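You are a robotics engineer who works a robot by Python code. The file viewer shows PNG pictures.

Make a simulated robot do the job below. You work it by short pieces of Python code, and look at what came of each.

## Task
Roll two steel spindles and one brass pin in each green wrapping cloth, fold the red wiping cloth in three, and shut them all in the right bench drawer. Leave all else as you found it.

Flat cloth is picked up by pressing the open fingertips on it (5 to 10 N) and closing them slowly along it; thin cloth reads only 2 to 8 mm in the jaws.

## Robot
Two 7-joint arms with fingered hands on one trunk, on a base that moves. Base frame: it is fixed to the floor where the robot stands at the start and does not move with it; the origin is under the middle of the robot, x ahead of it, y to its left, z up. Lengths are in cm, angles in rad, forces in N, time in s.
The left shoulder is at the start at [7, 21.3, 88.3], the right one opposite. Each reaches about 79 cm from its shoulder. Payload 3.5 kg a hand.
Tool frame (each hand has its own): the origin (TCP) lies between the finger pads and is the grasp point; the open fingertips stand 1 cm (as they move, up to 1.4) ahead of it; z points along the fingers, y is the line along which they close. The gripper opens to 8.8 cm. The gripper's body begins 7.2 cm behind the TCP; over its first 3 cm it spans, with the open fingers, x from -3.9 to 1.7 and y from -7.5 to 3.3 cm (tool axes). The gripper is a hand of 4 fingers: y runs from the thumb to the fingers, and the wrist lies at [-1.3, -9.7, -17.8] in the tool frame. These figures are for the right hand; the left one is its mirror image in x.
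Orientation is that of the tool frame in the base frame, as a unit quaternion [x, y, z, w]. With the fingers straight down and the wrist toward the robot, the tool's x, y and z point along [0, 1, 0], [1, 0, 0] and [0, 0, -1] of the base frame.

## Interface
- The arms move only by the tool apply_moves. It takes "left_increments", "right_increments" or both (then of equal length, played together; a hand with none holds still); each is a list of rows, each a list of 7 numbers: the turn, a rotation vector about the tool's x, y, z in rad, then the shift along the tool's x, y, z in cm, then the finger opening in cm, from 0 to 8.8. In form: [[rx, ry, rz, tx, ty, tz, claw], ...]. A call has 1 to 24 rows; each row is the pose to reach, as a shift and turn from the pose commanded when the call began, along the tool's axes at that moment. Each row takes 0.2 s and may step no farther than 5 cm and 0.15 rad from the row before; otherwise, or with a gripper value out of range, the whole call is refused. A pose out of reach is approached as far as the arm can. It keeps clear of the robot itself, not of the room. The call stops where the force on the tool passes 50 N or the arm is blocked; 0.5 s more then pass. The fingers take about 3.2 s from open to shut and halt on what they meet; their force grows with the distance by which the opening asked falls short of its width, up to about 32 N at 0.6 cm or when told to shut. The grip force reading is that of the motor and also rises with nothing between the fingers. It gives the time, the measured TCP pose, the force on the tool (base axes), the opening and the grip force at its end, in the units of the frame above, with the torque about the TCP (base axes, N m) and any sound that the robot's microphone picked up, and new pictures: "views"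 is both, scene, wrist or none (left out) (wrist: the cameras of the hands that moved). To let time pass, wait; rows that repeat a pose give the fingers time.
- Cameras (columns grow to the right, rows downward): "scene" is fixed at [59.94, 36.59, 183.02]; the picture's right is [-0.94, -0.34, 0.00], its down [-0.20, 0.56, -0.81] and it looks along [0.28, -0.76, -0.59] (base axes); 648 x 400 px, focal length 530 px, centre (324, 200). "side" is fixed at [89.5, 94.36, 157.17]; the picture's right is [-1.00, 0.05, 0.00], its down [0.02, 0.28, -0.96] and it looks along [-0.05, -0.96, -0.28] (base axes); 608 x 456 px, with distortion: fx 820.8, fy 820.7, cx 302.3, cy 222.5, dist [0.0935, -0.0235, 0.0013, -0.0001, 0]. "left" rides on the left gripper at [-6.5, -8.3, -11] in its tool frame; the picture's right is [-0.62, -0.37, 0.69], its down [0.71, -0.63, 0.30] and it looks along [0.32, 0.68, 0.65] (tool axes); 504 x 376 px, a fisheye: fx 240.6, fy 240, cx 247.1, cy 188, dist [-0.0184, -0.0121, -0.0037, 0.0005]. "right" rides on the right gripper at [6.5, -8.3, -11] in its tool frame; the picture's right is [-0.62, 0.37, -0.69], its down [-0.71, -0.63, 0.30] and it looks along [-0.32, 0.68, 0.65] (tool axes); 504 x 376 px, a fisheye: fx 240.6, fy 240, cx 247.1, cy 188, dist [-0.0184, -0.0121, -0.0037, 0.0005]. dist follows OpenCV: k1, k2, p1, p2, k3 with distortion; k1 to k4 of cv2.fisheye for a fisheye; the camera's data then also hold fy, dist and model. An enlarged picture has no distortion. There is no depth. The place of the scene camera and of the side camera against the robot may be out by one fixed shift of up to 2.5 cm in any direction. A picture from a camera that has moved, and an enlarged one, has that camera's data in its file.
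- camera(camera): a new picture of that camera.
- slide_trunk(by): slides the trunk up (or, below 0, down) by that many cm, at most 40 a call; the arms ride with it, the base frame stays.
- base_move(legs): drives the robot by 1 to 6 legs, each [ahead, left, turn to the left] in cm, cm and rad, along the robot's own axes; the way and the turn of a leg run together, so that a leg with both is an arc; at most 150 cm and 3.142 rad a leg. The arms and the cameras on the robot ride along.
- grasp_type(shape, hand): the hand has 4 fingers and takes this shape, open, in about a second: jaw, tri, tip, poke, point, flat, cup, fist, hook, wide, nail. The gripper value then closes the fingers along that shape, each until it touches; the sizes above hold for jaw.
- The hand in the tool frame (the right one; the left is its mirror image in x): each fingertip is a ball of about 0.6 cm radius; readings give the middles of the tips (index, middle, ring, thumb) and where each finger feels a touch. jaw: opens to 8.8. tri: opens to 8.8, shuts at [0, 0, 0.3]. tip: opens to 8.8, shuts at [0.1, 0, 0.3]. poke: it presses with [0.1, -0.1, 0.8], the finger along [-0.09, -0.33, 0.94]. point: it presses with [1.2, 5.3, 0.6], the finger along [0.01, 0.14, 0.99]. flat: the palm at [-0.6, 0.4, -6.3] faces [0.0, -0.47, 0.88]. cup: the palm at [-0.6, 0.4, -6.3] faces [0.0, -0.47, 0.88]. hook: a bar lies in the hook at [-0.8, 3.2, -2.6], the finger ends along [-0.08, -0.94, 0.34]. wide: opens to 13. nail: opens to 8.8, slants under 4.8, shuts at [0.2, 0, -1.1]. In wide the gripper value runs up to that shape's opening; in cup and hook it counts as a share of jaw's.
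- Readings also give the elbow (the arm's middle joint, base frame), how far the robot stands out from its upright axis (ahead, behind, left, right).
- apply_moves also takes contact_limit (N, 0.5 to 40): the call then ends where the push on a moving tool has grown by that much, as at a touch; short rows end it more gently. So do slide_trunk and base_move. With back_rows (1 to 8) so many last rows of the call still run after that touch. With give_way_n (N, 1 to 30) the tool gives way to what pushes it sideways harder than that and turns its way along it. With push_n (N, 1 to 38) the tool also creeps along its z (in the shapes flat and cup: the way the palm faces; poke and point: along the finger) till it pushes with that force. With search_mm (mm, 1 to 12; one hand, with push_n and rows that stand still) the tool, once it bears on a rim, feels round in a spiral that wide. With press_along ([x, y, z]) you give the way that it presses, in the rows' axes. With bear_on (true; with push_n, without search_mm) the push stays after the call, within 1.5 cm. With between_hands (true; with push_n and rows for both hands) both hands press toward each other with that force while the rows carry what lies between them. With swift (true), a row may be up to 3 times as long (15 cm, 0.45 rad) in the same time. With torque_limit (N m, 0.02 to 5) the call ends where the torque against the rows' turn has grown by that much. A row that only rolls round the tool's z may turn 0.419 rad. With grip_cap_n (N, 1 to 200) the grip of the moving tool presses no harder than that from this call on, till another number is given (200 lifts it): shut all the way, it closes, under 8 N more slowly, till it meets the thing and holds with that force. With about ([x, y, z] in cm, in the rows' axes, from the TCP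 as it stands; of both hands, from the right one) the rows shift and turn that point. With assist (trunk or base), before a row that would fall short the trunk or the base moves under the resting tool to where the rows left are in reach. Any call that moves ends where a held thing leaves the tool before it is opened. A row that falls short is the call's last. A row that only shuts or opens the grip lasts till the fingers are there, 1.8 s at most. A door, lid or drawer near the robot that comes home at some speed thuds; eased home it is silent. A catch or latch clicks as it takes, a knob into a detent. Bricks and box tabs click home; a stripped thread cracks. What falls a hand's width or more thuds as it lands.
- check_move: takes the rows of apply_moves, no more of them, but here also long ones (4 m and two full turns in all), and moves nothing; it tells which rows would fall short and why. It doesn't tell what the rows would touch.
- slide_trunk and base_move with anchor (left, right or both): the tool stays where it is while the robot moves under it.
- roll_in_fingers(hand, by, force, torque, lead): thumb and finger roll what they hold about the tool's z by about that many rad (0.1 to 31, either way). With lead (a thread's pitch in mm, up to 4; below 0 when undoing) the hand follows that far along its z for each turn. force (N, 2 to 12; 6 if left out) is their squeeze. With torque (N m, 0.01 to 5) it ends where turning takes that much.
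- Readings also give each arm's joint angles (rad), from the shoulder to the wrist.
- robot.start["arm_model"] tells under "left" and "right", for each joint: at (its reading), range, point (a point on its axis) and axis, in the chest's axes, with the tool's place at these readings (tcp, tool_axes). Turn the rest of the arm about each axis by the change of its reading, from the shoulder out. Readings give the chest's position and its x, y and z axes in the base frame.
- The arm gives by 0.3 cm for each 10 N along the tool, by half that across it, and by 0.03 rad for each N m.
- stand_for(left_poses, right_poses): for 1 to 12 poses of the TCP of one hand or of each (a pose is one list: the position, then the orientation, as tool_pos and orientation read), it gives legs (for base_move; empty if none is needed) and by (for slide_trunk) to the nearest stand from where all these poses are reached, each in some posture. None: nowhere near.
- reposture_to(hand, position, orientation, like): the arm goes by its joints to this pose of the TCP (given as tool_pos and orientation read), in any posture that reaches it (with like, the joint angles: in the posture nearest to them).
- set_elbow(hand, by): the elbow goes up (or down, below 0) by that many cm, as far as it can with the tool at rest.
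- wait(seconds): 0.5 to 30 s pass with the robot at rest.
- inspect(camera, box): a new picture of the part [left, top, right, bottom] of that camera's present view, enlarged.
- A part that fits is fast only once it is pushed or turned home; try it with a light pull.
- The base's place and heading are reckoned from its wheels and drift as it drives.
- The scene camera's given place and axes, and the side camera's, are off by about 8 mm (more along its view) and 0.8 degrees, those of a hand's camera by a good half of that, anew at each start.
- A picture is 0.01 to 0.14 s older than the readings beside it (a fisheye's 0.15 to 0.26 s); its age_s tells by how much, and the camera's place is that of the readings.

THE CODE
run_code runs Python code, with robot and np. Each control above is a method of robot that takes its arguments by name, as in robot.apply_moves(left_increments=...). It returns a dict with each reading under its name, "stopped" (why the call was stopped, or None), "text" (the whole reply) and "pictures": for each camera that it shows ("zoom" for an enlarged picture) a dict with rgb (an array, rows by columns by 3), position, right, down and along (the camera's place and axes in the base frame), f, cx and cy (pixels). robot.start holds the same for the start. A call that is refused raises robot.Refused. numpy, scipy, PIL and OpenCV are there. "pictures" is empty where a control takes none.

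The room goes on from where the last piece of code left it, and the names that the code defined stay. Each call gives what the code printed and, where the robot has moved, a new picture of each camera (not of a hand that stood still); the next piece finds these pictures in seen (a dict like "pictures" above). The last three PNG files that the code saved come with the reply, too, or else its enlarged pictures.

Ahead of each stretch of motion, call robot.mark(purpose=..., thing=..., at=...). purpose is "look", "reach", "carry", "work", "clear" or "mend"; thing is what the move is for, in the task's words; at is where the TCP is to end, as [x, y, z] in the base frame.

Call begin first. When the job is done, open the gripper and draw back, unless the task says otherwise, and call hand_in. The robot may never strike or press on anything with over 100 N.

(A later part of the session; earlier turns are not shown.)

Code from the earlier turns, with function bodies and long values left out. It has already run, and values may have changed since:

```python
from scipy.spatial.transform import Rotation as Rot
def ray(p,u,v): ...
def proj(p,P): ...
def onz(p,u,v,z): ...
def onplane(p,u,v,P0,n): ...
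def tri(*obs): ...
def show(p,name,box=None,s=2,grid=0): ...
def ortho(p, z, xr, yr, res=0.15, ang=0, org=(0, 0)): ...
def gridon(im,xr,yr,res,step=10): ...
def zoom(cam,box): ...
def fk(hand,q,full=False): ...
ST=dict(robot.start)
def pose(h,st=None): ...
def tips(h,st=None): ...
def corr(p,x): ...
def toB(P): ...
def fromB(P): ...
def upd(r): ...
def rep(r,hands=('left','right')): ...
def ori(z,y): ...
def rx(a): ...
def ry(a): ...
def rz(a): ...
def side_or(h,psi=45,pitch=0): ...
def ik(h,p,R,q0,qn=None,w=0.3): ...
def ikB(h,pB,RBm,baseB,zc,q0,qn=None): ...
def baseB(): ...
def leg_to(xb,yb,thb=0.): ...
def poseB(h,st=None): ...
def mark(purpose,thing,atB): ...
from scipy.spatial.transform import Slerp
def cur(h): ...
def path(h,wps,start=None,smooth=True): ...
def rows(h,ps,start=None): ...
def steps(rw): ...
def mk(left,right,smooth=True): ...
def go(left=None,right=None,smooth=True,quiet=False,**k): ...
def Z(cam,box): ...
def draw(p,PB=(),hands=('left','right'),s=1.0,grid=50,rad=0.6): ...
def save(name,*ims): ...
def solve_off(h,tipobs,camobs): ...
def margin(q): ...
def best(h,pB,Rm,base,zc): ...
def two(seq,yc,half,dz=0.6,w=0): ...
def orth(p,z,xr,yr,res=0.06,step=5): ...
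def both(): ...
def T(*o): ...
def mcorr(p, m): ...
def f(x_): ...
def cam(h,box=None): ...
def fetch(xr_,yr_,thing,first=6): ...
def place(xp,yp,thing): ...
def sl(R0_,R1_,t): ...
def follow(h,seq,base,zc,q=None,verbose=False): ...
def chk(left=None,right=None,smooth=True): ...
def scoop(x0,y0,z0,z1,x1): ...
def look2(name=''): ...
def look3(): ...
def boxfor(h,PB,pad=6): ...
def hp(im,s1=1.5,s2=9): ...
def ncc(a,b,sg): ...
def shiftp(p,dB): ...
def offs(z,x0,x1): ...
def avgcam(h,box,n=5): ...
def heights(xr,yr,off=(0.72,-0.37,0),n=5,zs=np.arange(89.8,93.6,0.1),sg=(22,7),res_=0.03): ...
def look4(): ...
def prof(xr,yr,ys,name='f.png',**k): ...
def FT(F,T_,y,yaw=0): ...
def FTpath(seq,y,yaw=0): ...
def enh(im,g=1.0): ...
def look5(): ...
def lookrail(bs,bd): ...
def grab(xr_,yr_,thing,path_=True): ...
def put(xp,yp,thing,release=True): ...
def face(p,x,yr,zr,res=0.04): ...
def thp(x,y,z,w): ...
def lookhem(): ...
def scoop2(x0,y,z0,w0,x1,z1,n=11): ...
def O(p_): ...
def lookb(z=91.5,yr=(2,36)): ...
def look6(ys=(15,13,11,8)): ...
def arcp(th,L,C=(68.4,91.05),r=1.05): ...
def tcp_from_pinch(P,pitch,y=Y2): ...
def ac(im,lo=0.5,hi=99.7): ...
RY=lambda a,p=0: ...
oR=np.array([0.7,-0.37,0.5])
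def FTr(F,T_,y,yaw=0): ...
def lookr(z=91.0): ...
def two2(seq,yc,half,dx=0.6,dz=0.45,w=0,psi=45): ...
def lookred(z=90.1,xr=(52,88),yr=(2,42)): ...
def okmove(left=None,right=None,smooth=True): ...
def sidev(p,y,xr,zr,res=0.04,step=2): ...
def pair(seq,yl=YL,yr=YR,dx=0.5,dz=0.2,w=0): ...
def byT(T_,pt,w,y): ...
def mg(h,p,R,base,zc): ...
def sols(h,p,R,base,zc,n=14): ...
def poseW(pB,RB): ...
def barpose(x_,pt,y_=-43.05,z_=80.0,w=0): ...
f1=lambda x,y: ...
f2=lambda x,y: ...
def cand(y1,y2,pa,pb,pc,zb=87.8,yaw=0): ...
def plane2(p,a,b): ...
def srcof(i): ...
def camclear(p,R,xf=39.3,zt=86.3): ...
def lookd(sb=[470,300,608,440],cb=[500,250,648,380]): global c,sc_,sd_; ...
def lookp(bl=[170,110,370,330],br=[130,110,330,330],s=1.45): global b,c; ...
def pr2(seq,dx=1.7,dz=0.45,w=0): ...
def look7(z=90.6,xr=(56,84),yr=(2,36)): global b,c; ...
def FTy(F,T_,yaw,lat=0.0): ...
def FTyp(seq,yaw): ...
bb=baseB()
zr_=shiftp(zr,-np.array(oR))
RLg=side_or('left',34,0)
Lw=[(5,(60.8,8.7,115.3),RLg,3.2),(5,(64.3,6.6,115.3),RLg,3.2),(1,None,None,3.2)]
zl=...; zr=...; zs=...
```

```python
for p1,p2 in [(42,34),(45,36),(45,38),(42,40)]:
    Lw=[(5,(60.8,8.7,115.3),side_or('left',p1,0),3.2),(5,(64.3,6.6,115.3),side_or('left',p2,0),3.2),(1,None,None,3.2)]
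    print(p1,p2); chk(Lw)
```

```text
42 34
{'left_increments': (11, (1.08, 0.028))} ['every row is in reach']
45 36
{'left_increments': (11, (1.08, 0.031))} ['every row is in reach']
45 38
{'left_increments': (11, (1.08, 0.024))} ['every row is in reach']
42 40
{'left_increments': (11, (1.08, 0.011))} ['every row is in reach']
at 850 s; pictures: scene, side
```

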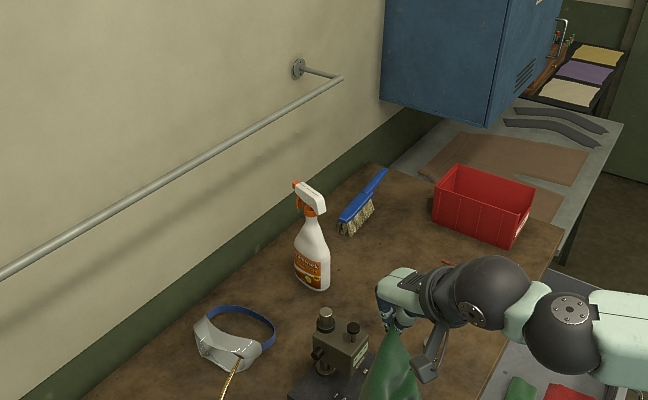

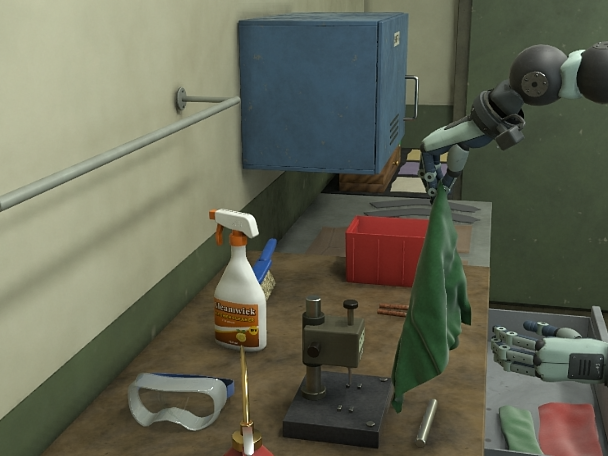

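```python
Lw=[(5,(60.8,8.7,115.3),side_or('left',43,0),3.2),(5,(64.3,6.6,115.3),side_or('left',35,0),3.2),(1,None,None,3.2)]
mark('reach','corner of the green wrapping cloth',(64.3,6.6,115.3))
if okmove(Lw):
    r=go(Lw)
    zl=cam('left',[190,160,330,300]); zr=cam('right',[70,230,170,330]); zs=Z('side',[425,270,505,370])
    save('d.png',ac(draw(zl,s=1.7,hands=('left',))),ac(draw(zr,s=1.7,hands=())))
    save('e.png',ac(draw(zs,s=1.6,hands=())))
```

```text
t 853.1 stopped: None
left B [ 64.19   6.51 115.31] z [ 0.82 -0.57 -0.  ] y [0.57 0.82 0.  ] F [ 1.72 -1.27 -0.1 ] w 3.2 gf 0.1 q [ 0.72 -0.22  1.91  1.52 -1.43  0.68 -1.83]
at 853 s; pictures: scene, left, side, d.png, e.png
```

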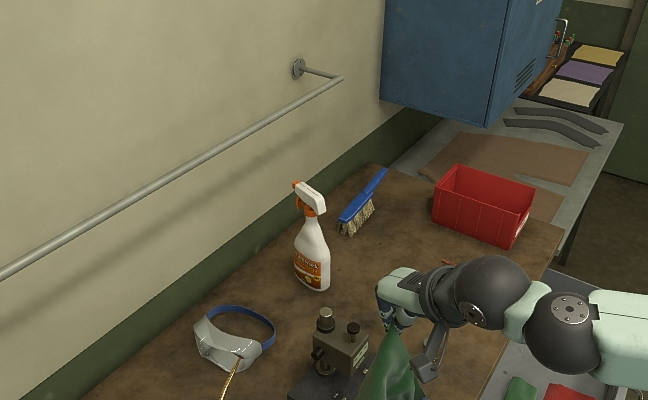

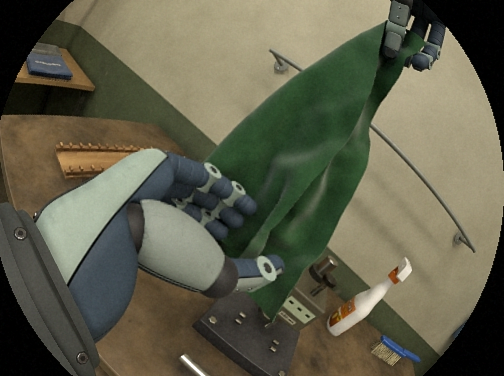

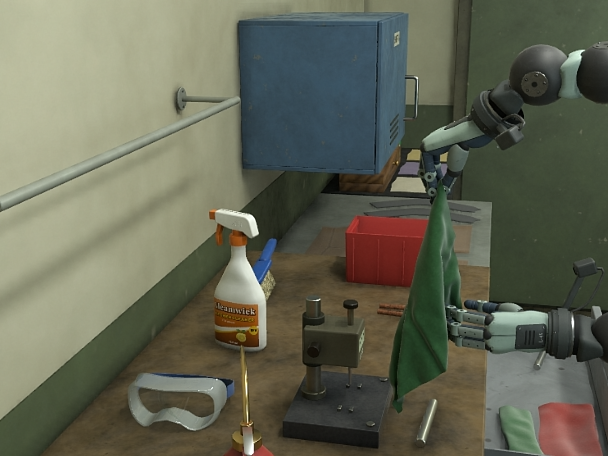

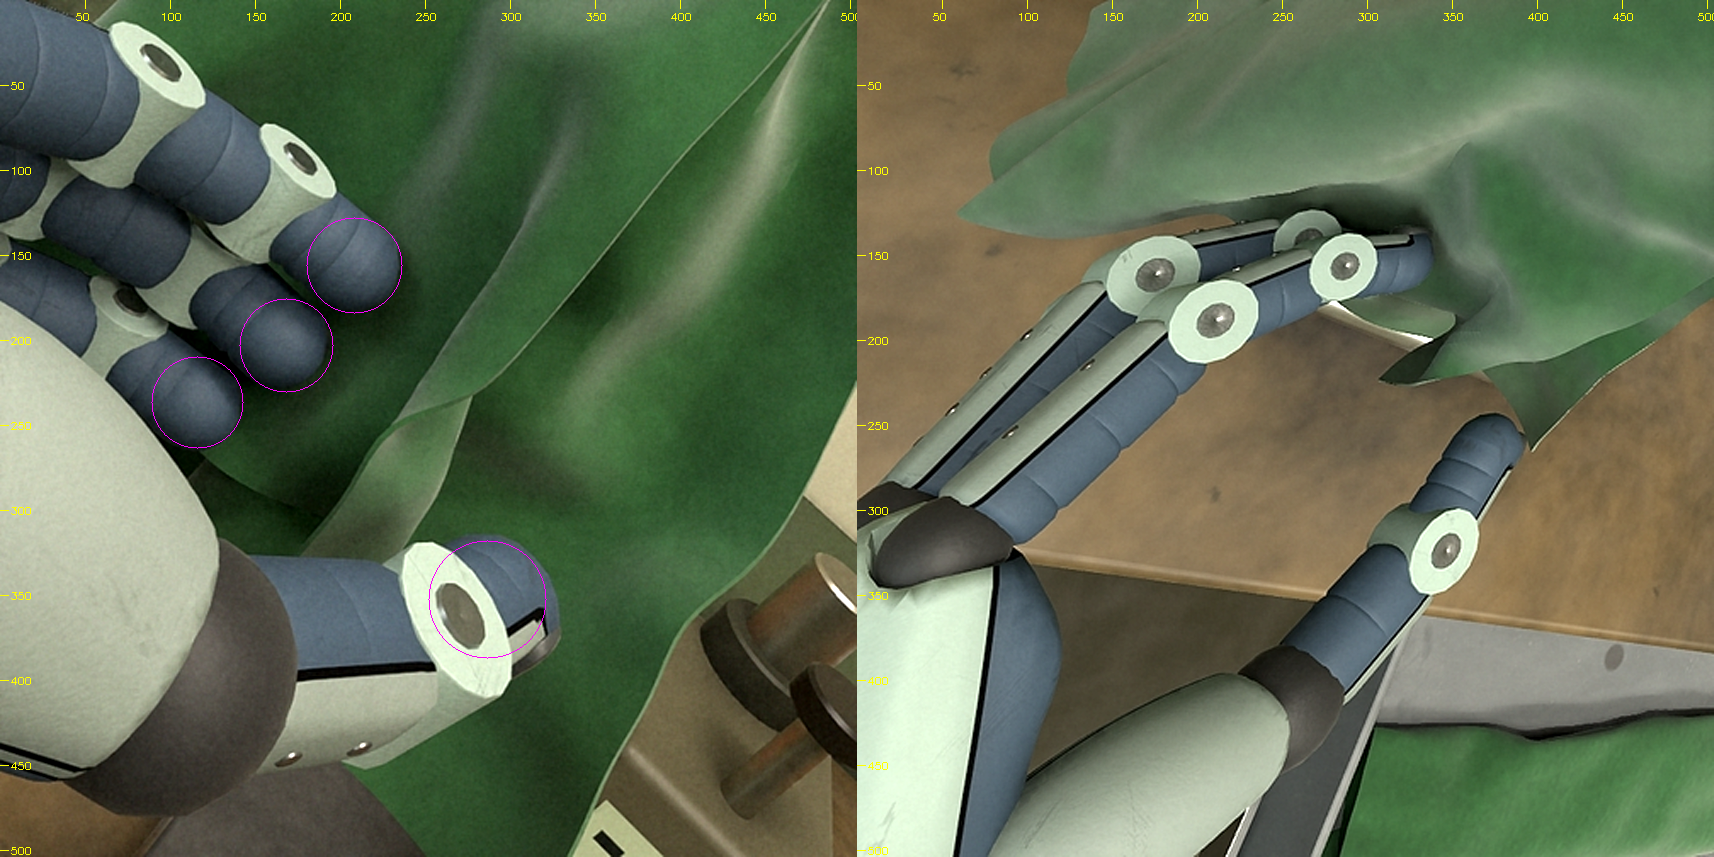

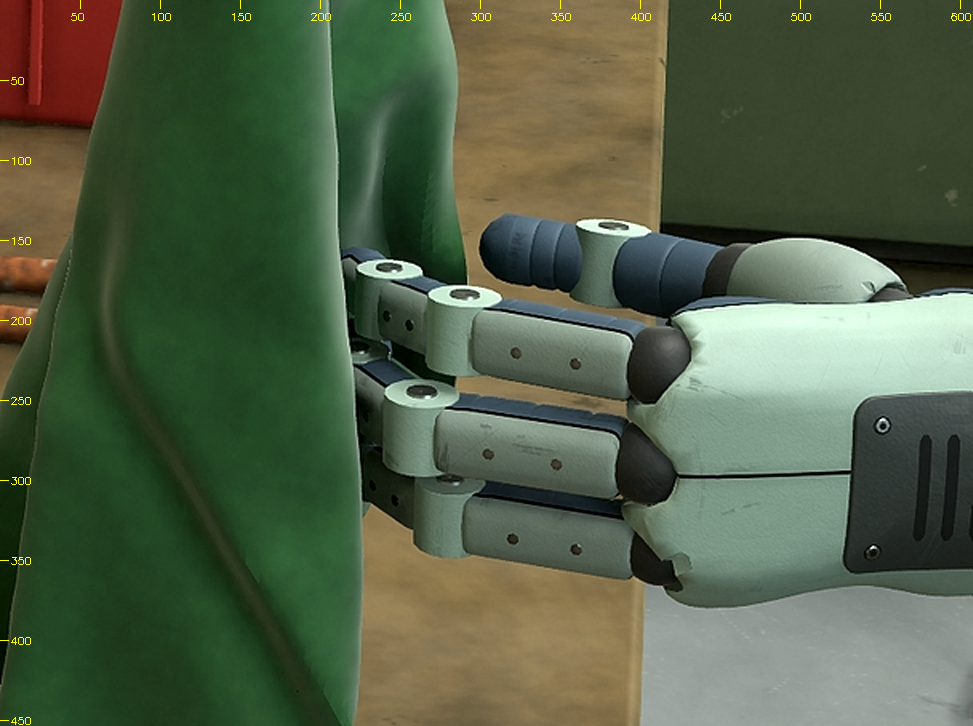

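```python
Lw=[(8,(65.2,10.8,115.3),side_or('left',35,0),3.2),(2,None,None,3.2)]
chk(Lw)
mark('reach','corner of the green wrapping cloth',(65.2,10.8,115.3))
def look3():
    global zl,zr,zs
    zl=cam('left',[170,140,350,320]); 
    p0=cam('right'); u,v=proj(p0,fromB(cur('left')[0]+np.array(oR)))[0]; u=int(np.clip(u,60,444)); v=int(np.clip(v,60,316))
    zr=cam('right',[u-60,v-60,u+60,v+60]); zs=Z('side',[400,260,500,380])
    save('d.png',ac(draw(zl,s=1.7,hands=('left',))),ac(draw(zr,s=1.7,hands=())))
    save('e.png',ac(draw(zs,s=1.4,hands=())))
if okmove(Lw):
    r=go(Lw); look3()
```

```text
{'left_increments': (10, (0.95, 0.0))} ['every row is in reach']
t 855.5 stopped: None
left B [ 65.31  10.89 115.35] z [ 0.82 -0.57  0.  ] y [ 0.57  0.82 -0.  ] F [ 2.12 -1.57 -0.5 ] w 3.2 gf 0.1 q [ 0.61 -0.14  2.06  1.67 -1.29  0.63 -1.89]
at 856 s; pictures: scene, left, side, d.png, e.png
```

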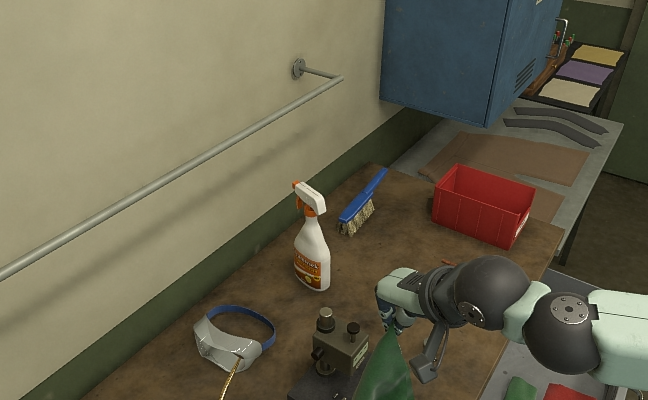

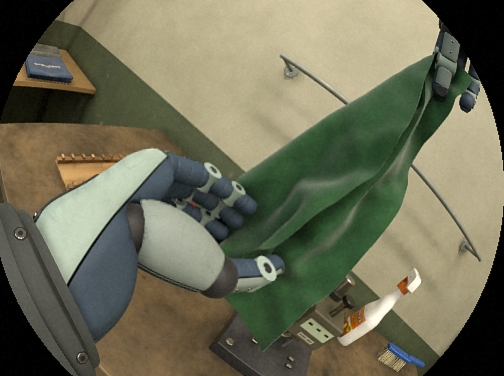

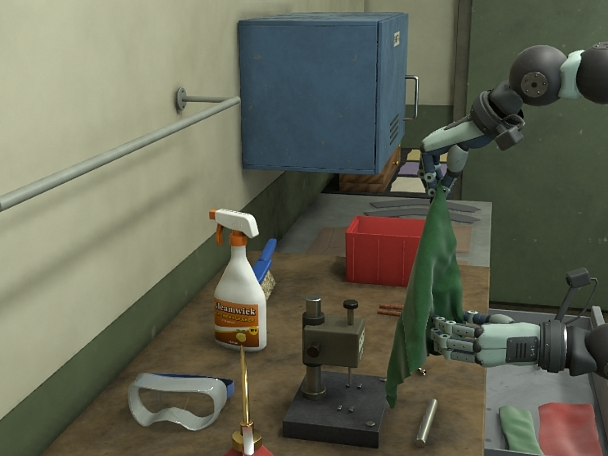

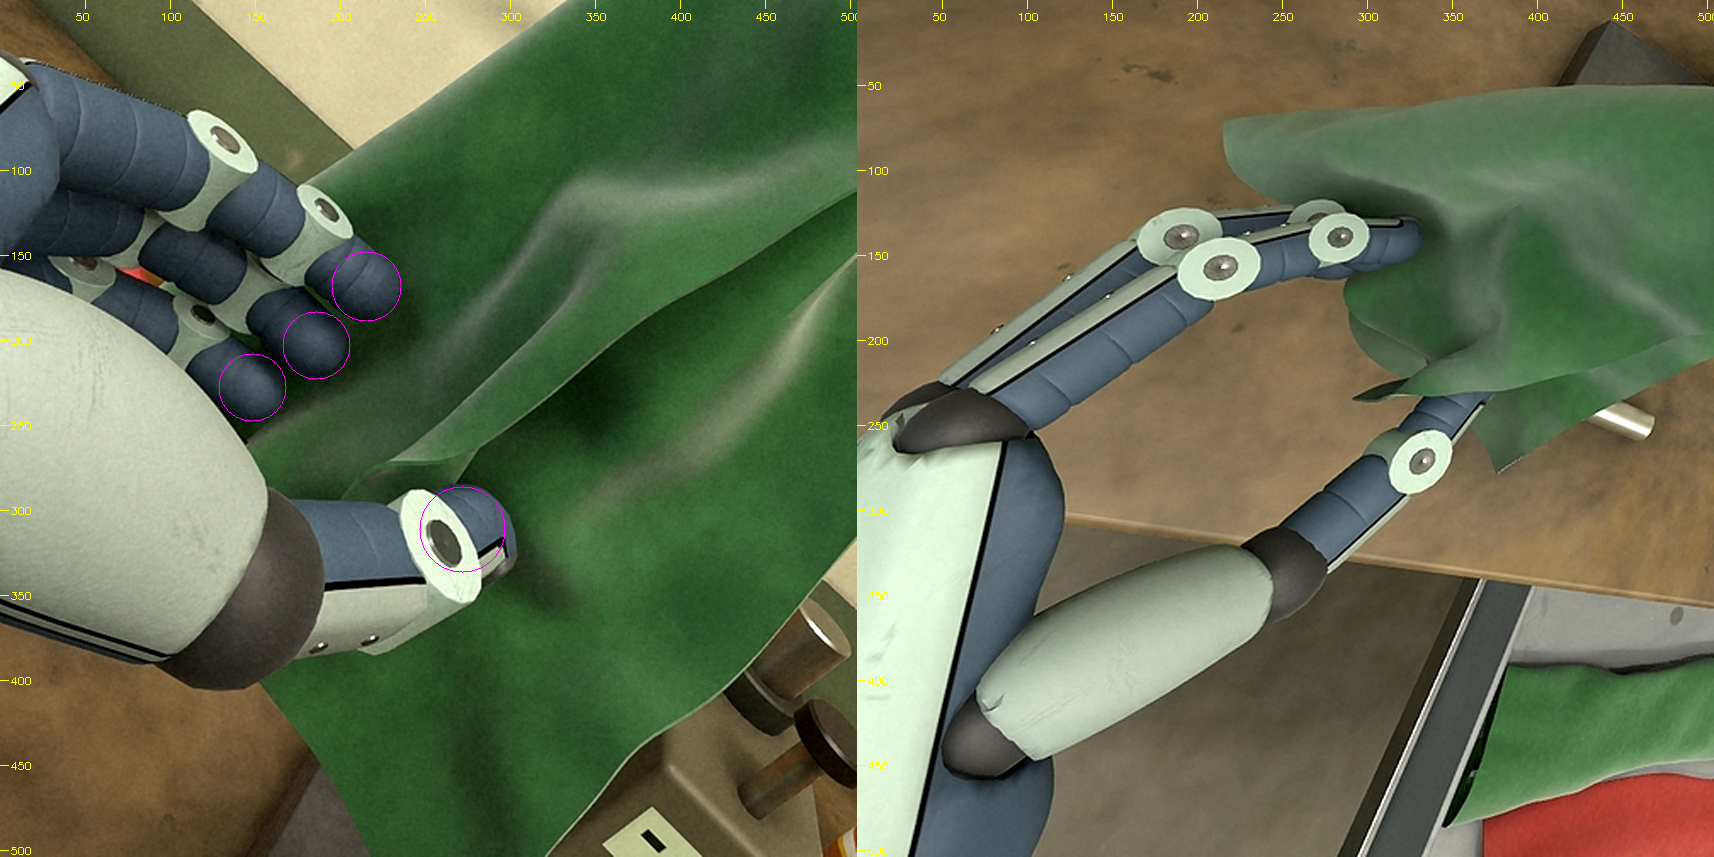

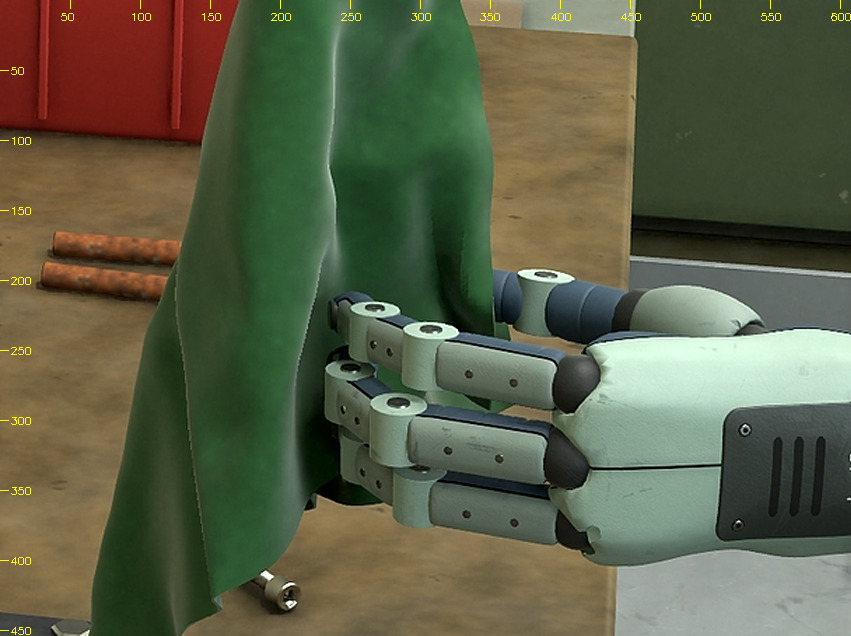

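```python
Lw=[(5,(66.4,12.7,115.6),side_or('left',33,0),3.2),(1,None,None,3.2)]
chk(Lw)
mark('reach','corner of the green wrapping cloth',(66.4,12.7,115.6))
if okmove(Lw):
    r=go(Lw); look3()
```

```text
{'left_increments': (6, (0.72, 0.007))} ['every row is in reach']
t 856.9 stopped: None
left B [ 66.33  12.69 115.58] z [ 0.84 -0.55 -0.  ] y [0.55 0.84 0.  ] F [ 2.23 -1.23  0.  ] w 3.2 gf 0.1 q [ 0.63 -0.11  2.09  1.67 -1.29  0.64 -1.89]
at 858 s; pictures: scene, left, side, d.png, e.png
```

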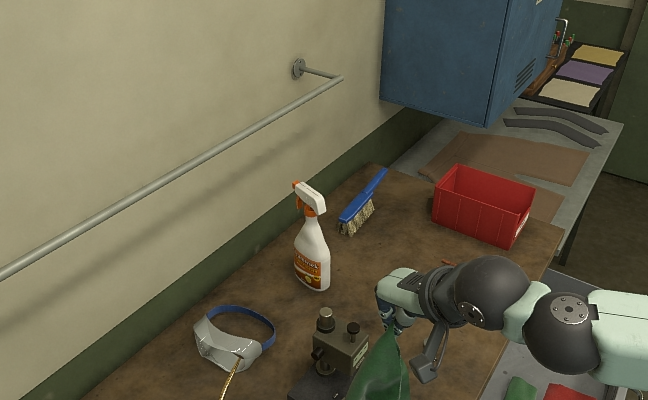

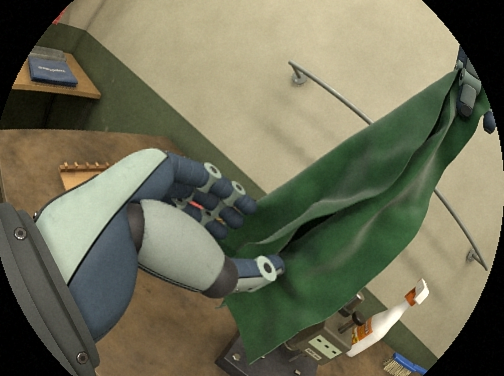

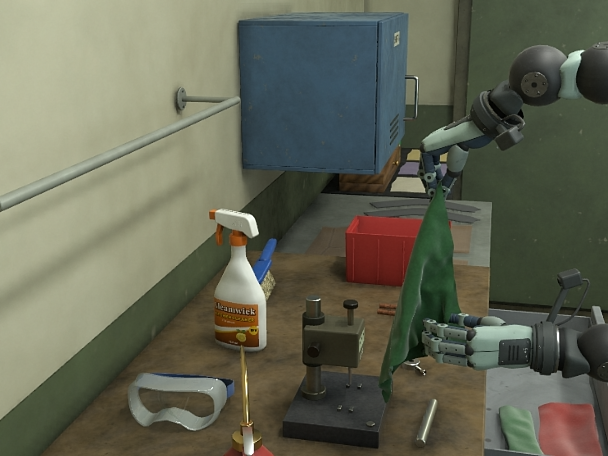

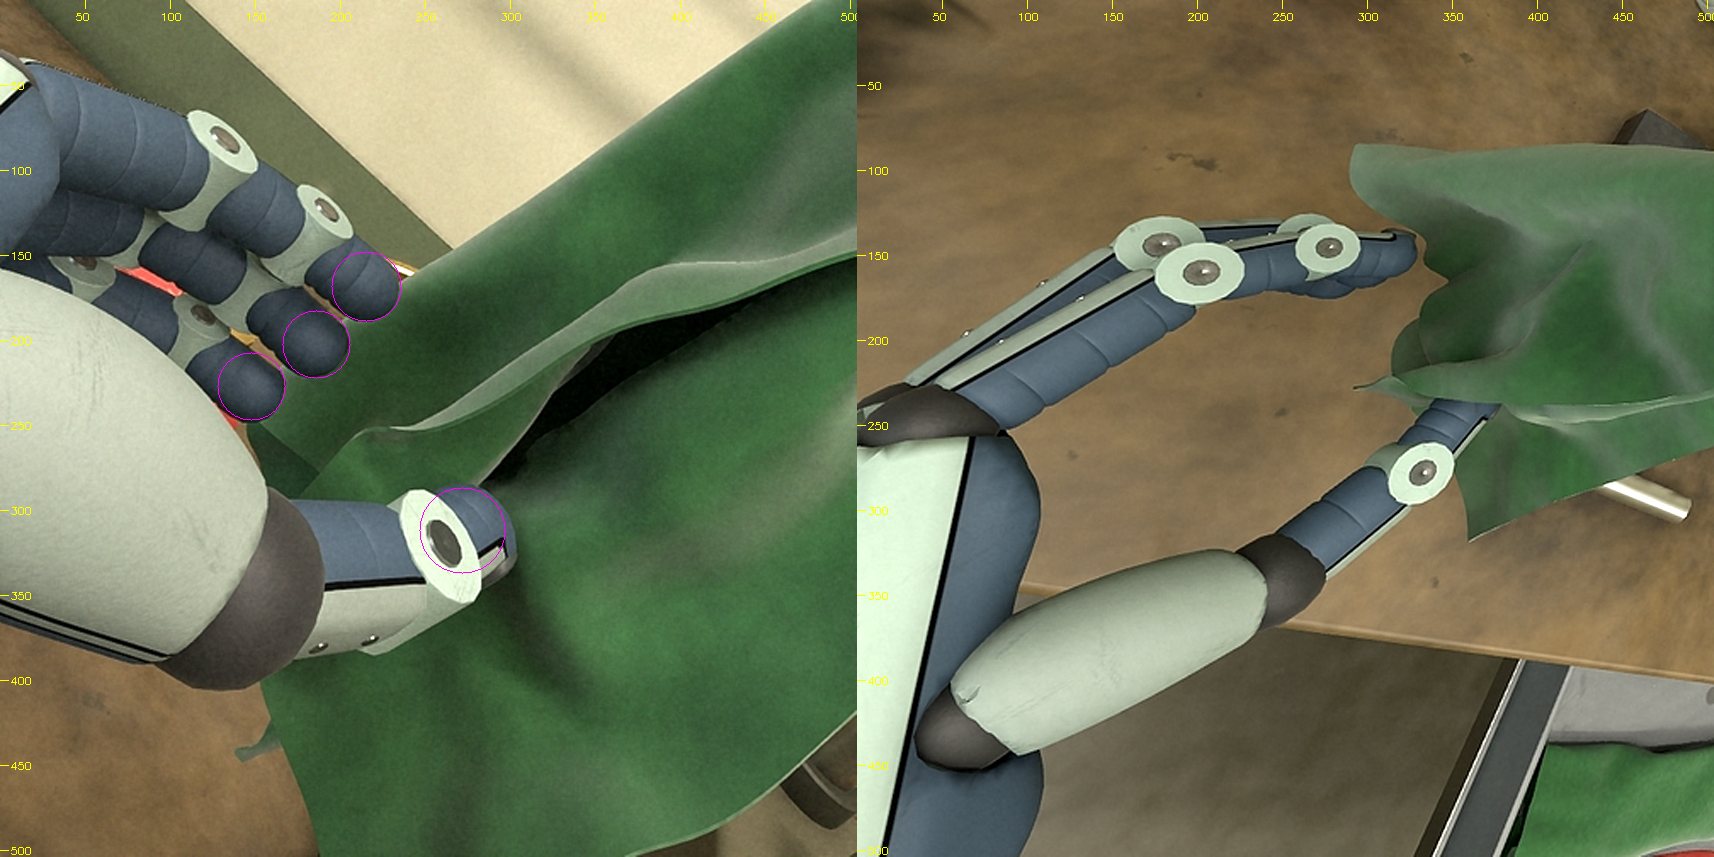

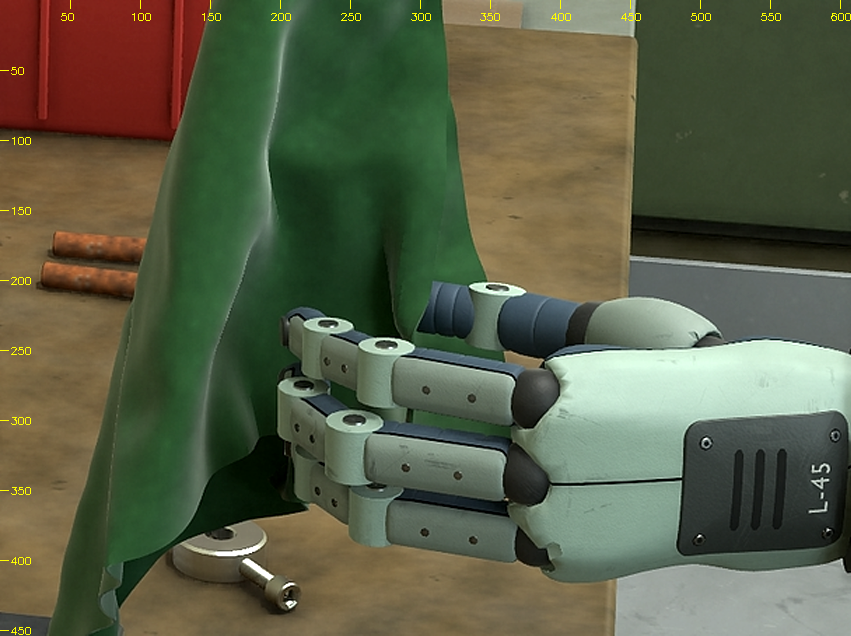

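```python
zl=cam('left',[220,190,340,310]); zr0=cam('right'); pL,RL,_=cur('left'); u,v=proj(zr0,fromB(pL+np.array(oR)))[0]
zr=cam('right',[int(u-25),int(v-30),int(u+45),int(v+40)]); zs=Z('side',[415,295,475,365])
save('d.png',ac(draw(zl,s=1.7,hands=('left',))),ac(draw(zr,s=1.7,hands=())))
save('e.png',ac(draw(zs,s=1.6,hands=())))
```

```text
at 858 s; pictures: d.png, e.png
```

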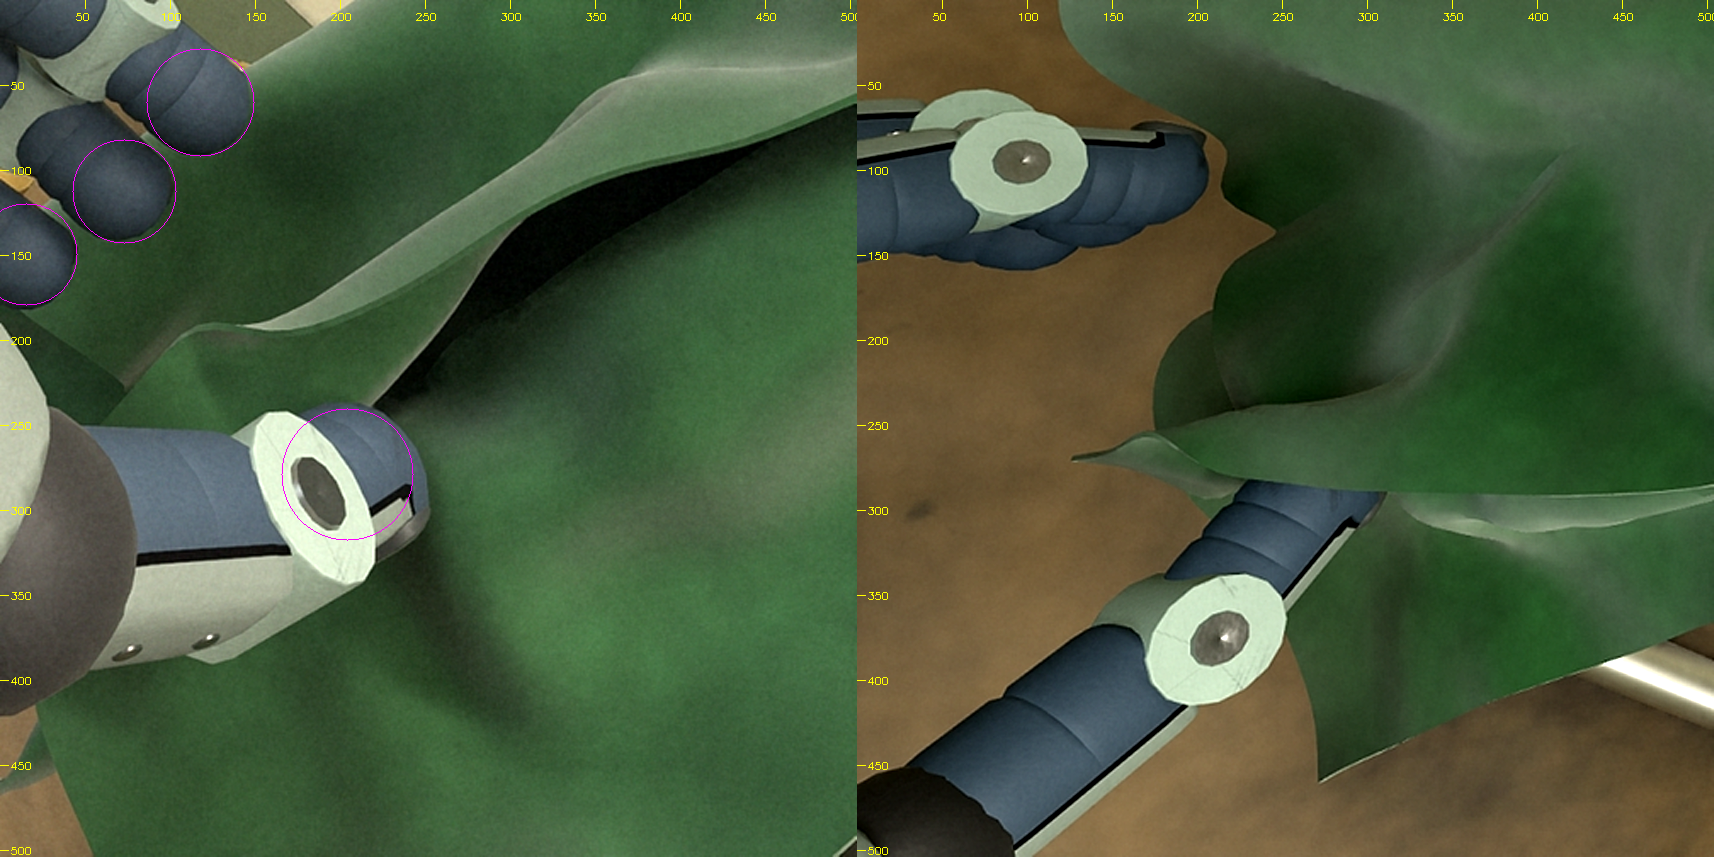

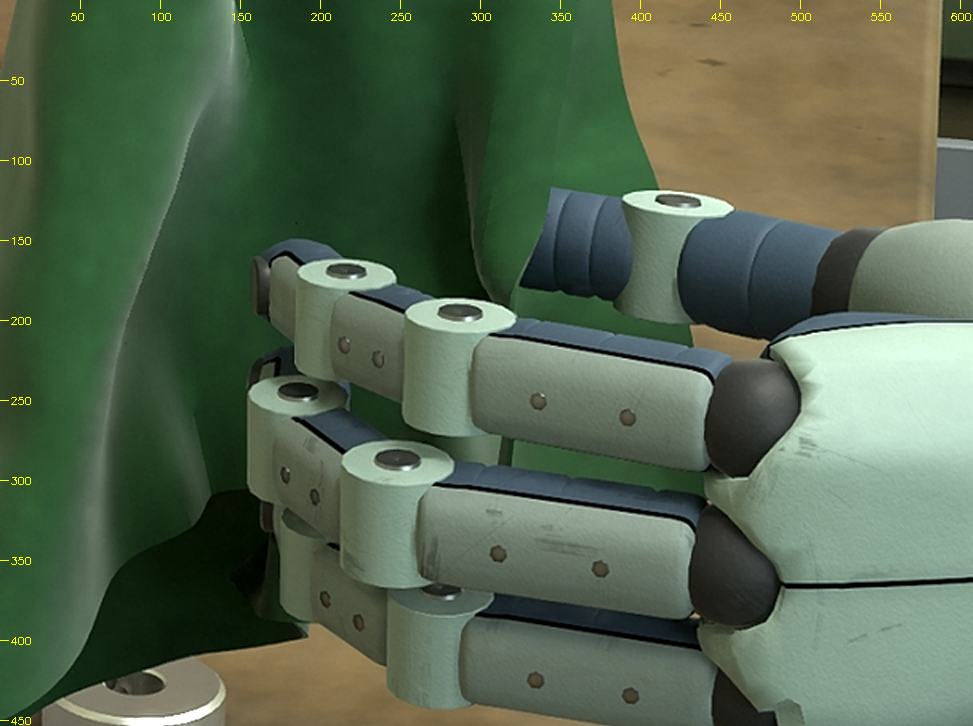

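```python
zr_=shiftp(zr,-np.array(oR))
tl=lambda P: np.round(RL.T@(np.array(P)-pL),2)
# registration check with the thumb knuckle disc and index tip
for nm,a,b in [('thumb disc',(187,290),(214,375)),('index tip',(117,60),(180,100)),('kink',(120,191),(172,255))]:
    P,e=T((zl,*a),(zr_,*b)); print(nm,tl(P),e)
eL=[(160,193),(220,178),(280,143),(350,107),(430,87)]
eR=np.array([(127,270),(150,262),(172,255),(200,275),(230,283),(300,288),(400,291),(500,287)],float)
eRr=np.concatenate([np.linspace(eR[i],eR[i+1],12) for i in range(len(eR)-1)])
for a in eL:
    res=[(T((zl,*a),(zr_,*b)),b) for b in eRr]; (P,e),b=min(res,key=lambda t:t[0][1][0]); print(a,b.round(),tl(P),e)
for nm,a,b in [('disc side',(187,290),(423,126))]:
    P,e=T((zl,*a),(zs,*b)); print(nm,tl(P),e)
print(ST['left_fingertips'])
```

```text
thumb disc [-0.67 -2.93 -1.81] [0.34, 0.34]
index tip [-0.43  2.36  0.1 ] [0.28, 0.28]
kink [ 0.07 -0.52 -1.11] [0.38, 0.38]
(160, 193) [243. 284.] [-0.68 -1.39 -0.91] [0.0, 0.0]
(220, 178) [281. 287.] [-1.53 -1.75 -0.67] [0.02, 0.02]
(280, 143) [318. 289.] [-2.58 -2.   -0.57] [0.02, 0.02]
(350, 107) [355. 290.] [-3.64 -2.25 -0.45] [0.0, 0.0]
(430, 87) [409. 291.] [-4.57 -2.66 -0.08] [0.03, 0.03]
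disc side [-0.51 -2.94 -1.12] [0.04, 0.04]
[[-0.51, 2.16, 0.29], [0.93, 2.16, 0.34], [2.29, 2.3, -0.03], [0.03, -2.25, 0.27]]
at 858 s; pictures: none, as the robot has not moved
```

```python
pL,RL,_=cur('left')
p1=pL+1.3*RL[:,2]-0.7*RL[:,1]
Lw=[(1,pL+0.5*RL[:,2]-0.1*RL[:,1],RL,2.6),(1,pL+0.9*RL[:,2]-0.3*RL[:,1],RL,2.0),(1,pL+1.2*RL[:,2]-0.5*RL[:,1],RL,1.4),(1,p1,RL,0.8),(3,p1,RL,0)]
mark('reach','corner of the green wrapping cloth',p1)
r=go(Lw,smooth=False,grip_cap_n=14); print(ST['left_fingertips'],ST.get('left_touch')); look3()
```

```text
t 860.2 stopped: None
left B [ 67.06  11.39 115.57] z [ 0.84 -0.55 -0.  ] y [0.55 0.84 0.  ] F [ 2.7  -0.67  0.2 ] w 0.0 gf 13.8 q [ 0.65 -0.15  2.09  1.6  -1.28  0.64 -1.85]
[[-0.4, 0.34, 0.42], [0.87, 0.09, 0.39], [2.31, -0.04, 0.01], [-0.01, -0.41, 0.3]] [[-0.81, 1.12, 1.02], None, None, None]
at 861 s; pictures: scene, left, side, d.png, e.png
```

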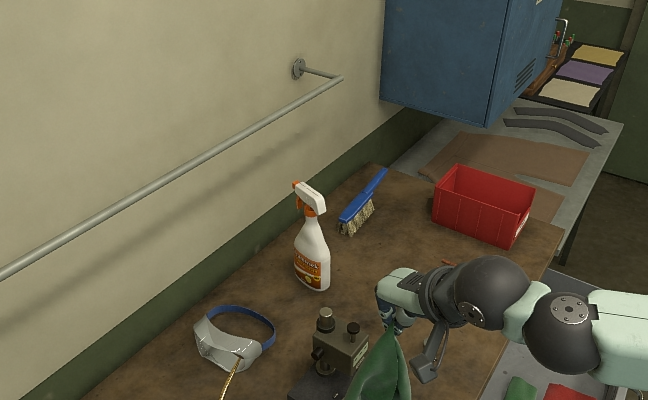

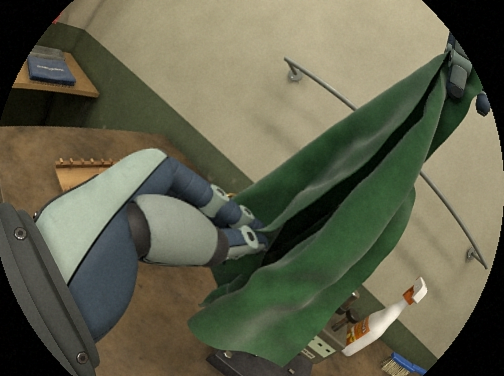

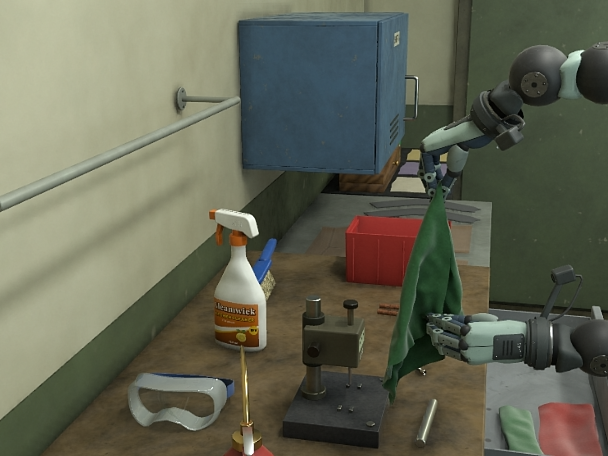

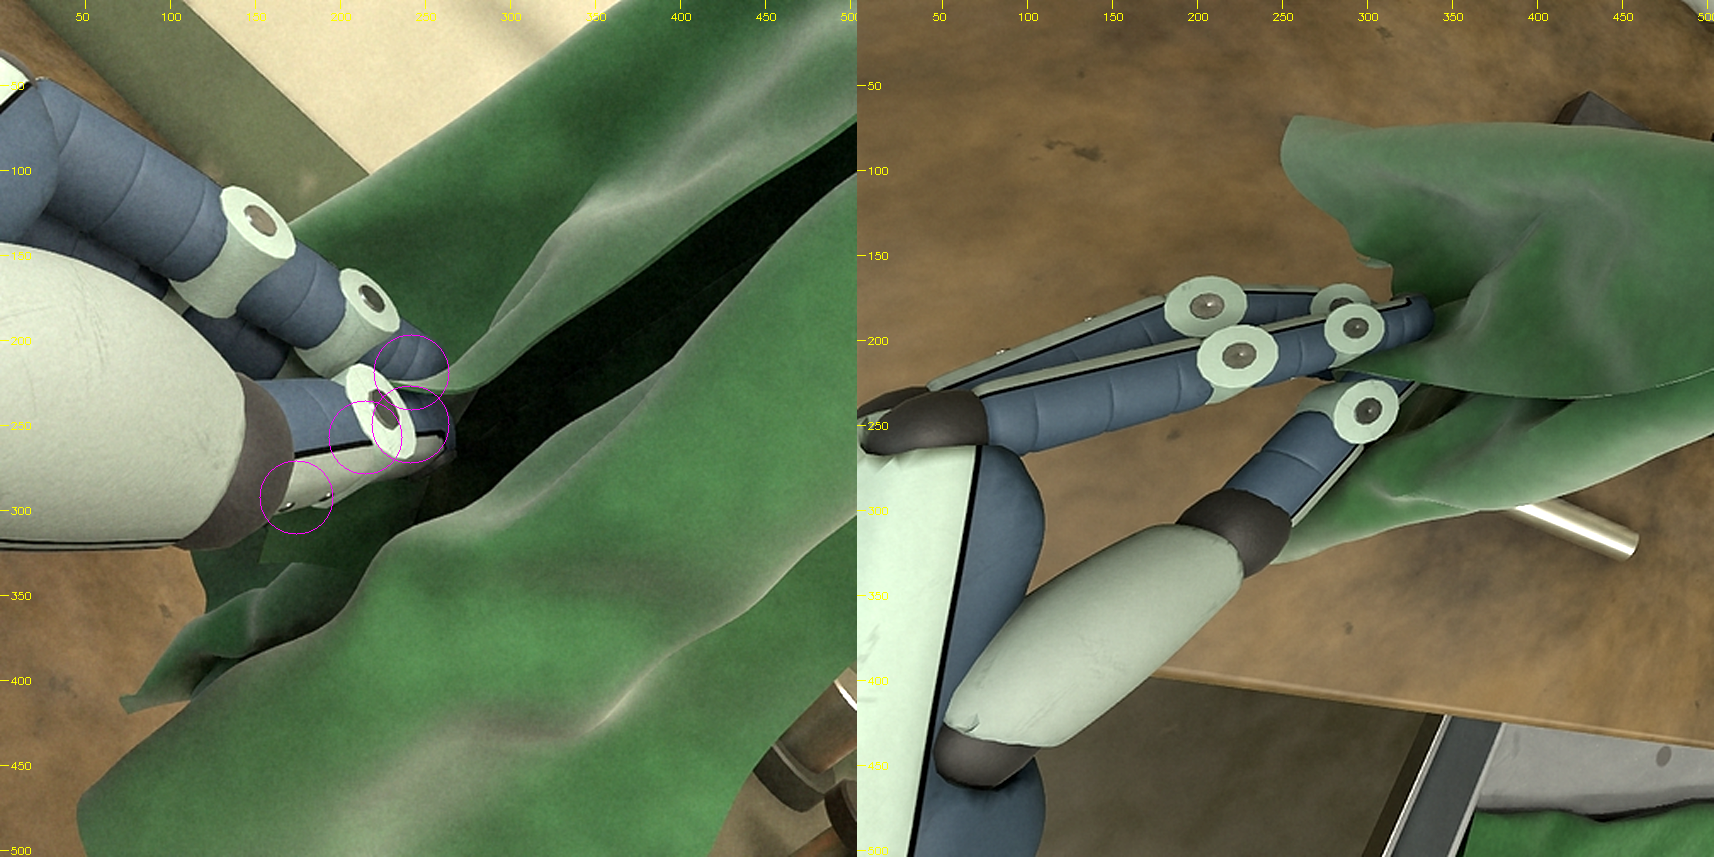

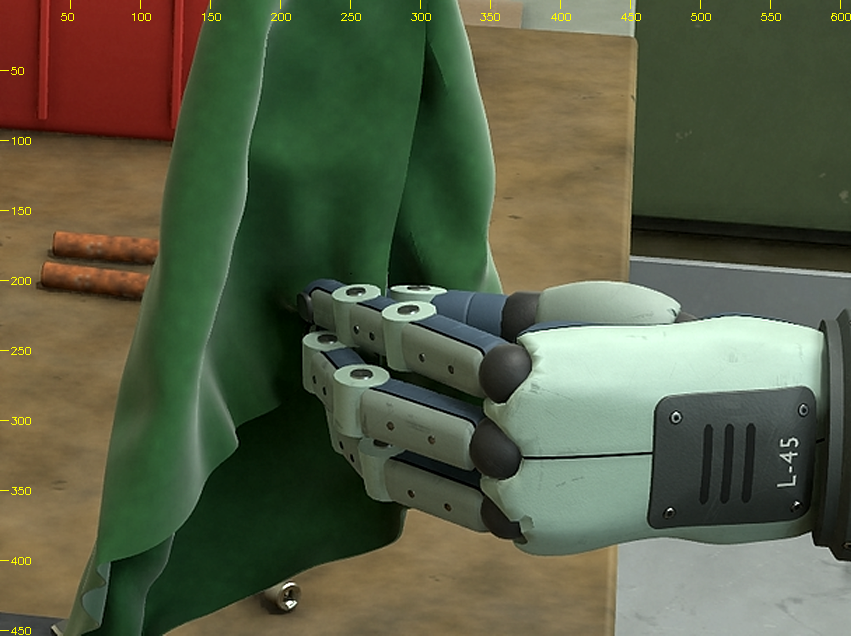

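```python
pL,RL,_=cur('left'); pR,RR,_=cur('right')
S=lambda A,B_,t: Slerp([0,1],Rot.from_matrix([A,B_]))(t).as_matrix()
Rf=O(-25)
Lw=[(6,(65.5,16.5,114.5),S(RL,Rf,0.25),0),(7,(66,23,114),S(RL,Rf,0.6),0),(10,(69.3,29.5,118.5),Rf,0),(1,None,None,0)]
Rw=[(6,(68.3,8.7,129),S(RR,Rf,0.25),0),(7,(69,10,124.5),S(RR,Rf,0.6),0),(10,(70,10.8,119),Rf,0),(1,None,None,0)]
a=path('left',Lw); b=path('right',Rw); print([round(float(np.linalg.norm(x[0]-y[0]+np.array(oR))),1) for x,y in zip(a,b)])
chk(Lw,Rw)
# oil can spout
pr=cam('right'); pl=cam('left')
```

```text
[15.8, 15.8, 15.9, 15.9, 16.0, 16.0, 16.0, 16.0, 16.0, 16.0, 16.1, 16.1, 16.3, 16.4, 16.4, 16.5, 16.6, 16.9, 17.2, 17.6, 18.0, 18.2, 18.3, 18.3]
{'left_increments': (24, (1.15, 0.082)), 'right_increments': (24, (0.75, 0.021))} ['left hand would fall short: row 18, 19, 20, 21, 22, 23, 24 (row 18: joint 3, 7 at its end (1 is at the shoulder); short by 1.3 cm and 0.07 rad; another posture of the arm reaches the last pose; with assist the robot looks for a place from which the rows are in reach)']
at 864 s; pictures: scene, side
```

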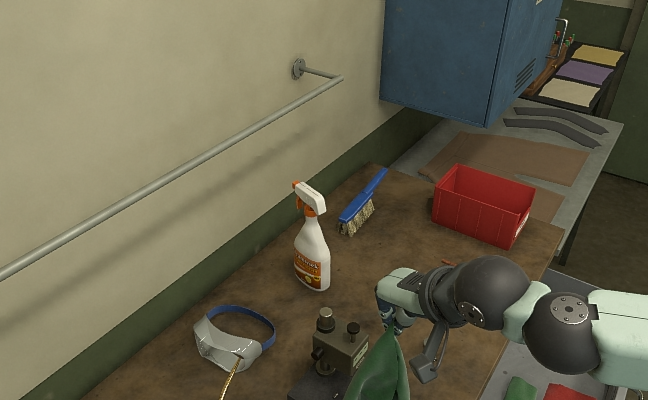

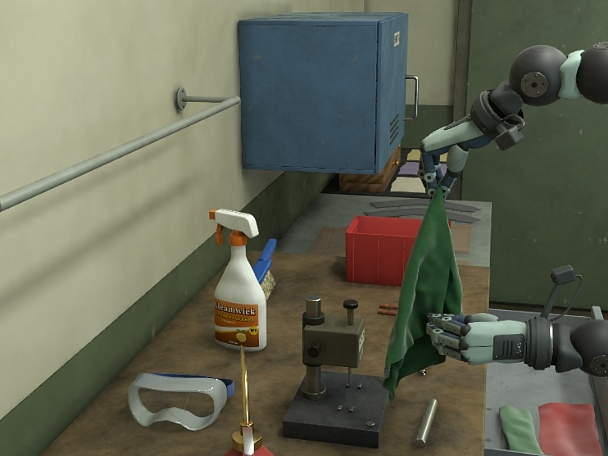

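```python
for nm,R1,R2 in [('a',side_or('left',58,5),rx(-45)@O(-25)),('b',side_or('left',62,10),rz(-15)@rx(-50)@O(-15)),('c',side_or('left',65,25),rz(-20)@rx(-35)@O(-15)),('d',side_or('left',70,10),rz(-25)@rx(-55)@O(0))]:
    Lw=[(6,(65.5,16.5,114.5),R1,0),(7,(66,23,114),R2,0),(10,(69.3,29.5,118.5),Rf,0),(1,None,None,0)]
    print(nm); chk(Lw,Rw)
# self-motion scan
for psi,pt in [(33,0),(50,0),(60,10),(70,20)]:
    Rm=side_or('left',psi,pt); q=np.array(ST['left_joint angles']); out=[]
    q,e,J=ikB('left',(65.5,16.5,114.5),Rm,bb,125.15,q)
    for tgt in np.linspace(q[0],2.0,8):
        qn=q.copy(); qn[0]=tgt+0.3
        for _ in range(3): q,e,J=ikB('left',(65.5,16.5,114.5),Rm,bb,125.15,q,qn)
        out.append((np.round(q,2).tolist(),round(e,2)))
    print(psi,pt); [print('  ',o) for o in out[::2]]
```

```text
a
{'left_increments': (24, (1.15, 0.113)), 'right_increments': (24, (0.75, 0.021))} ['every row is in reach']
b
{'left_increments': (24, (1.15, 0.124)), 'right_increments': (24, (0.75, 0.021))} ['every row is in reach']
c
{'left_increments': (24, (1.15, 0.17)), 'right_increments': (24, (0.75, 0.021))} ['every row is in reach']
d
{'left_increments': (24, (1.15, 0.143)), 'right_increments': (24, (0.75, 0.021))} ['every row is in reach']
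33 0
   ([0.65, 0.04, 2.02, 1.76, -1.33, 0.71, -1.81], np.float64(0.0))
   ([0.76, 0.09, 1.87, 1.74, -1.45, 0.8, -1.74], np.float64(0.0))
   ([0.76, 0.09, 1.87, 1.74, -1.45, 0.8, -1.74], np.float64(0.0))
   ([0.76, 0.09, 1.87, 1.74, -1.45, 0.8, -1.74], np.float64(0.0))
50 0
   ([0.6, 0.31, 2.16, 1.92, -0.68, 0.76, -1.33], np.float64(0.0))
   ([0.84, 0.44, 1.84, 1.91, -0.83, 0.85, -1.11], np.float64(0.0))
   ([1.2, 0.5, 1.38, 1.89, -0.98, 0.99, -0.82], np.float64(0.0))
   ([1.56, 0.42, 0.95, 1.88, -1.04, 1.14, -0.48], np.float64(0.0))
60 10
   ([0.57, 0.35, 2.48, 1.97, 0.07, 0.87, -0.86], np.float64(0.0))
   ([0.78, 0.53, 2.19, 1.97, -0.02, 0.87, -0.6], np.float64(0.0))
   ([1.19, 0.67, 1.69, 1.97, -0.14, 0.88, -0.24], np.float64(0.0))
   ([1.61, 0.63, 1.17, 1.97, -0.23, 0.91, 0.1], np.float64(0.0))
70 20
   ([0.79, 0.5, 2.47, 1.89, 0.62, 0.7, -0.21], np.float64(0.0))
   ([0.99, 0.64, 2.18, 1.9, 0.47, 0.64, -0.04], np.float64(0.0))
   ([1.32, 0.73, 1.72, 1.91, 0.28, 0.59, 0.17], np.float64(0.0))
   ([1.68, 0.7, 1.24, 1.92, 0.07, 0.57, 0.38], np.float64(0.0))
at 864 s; pictures: scene, side
```

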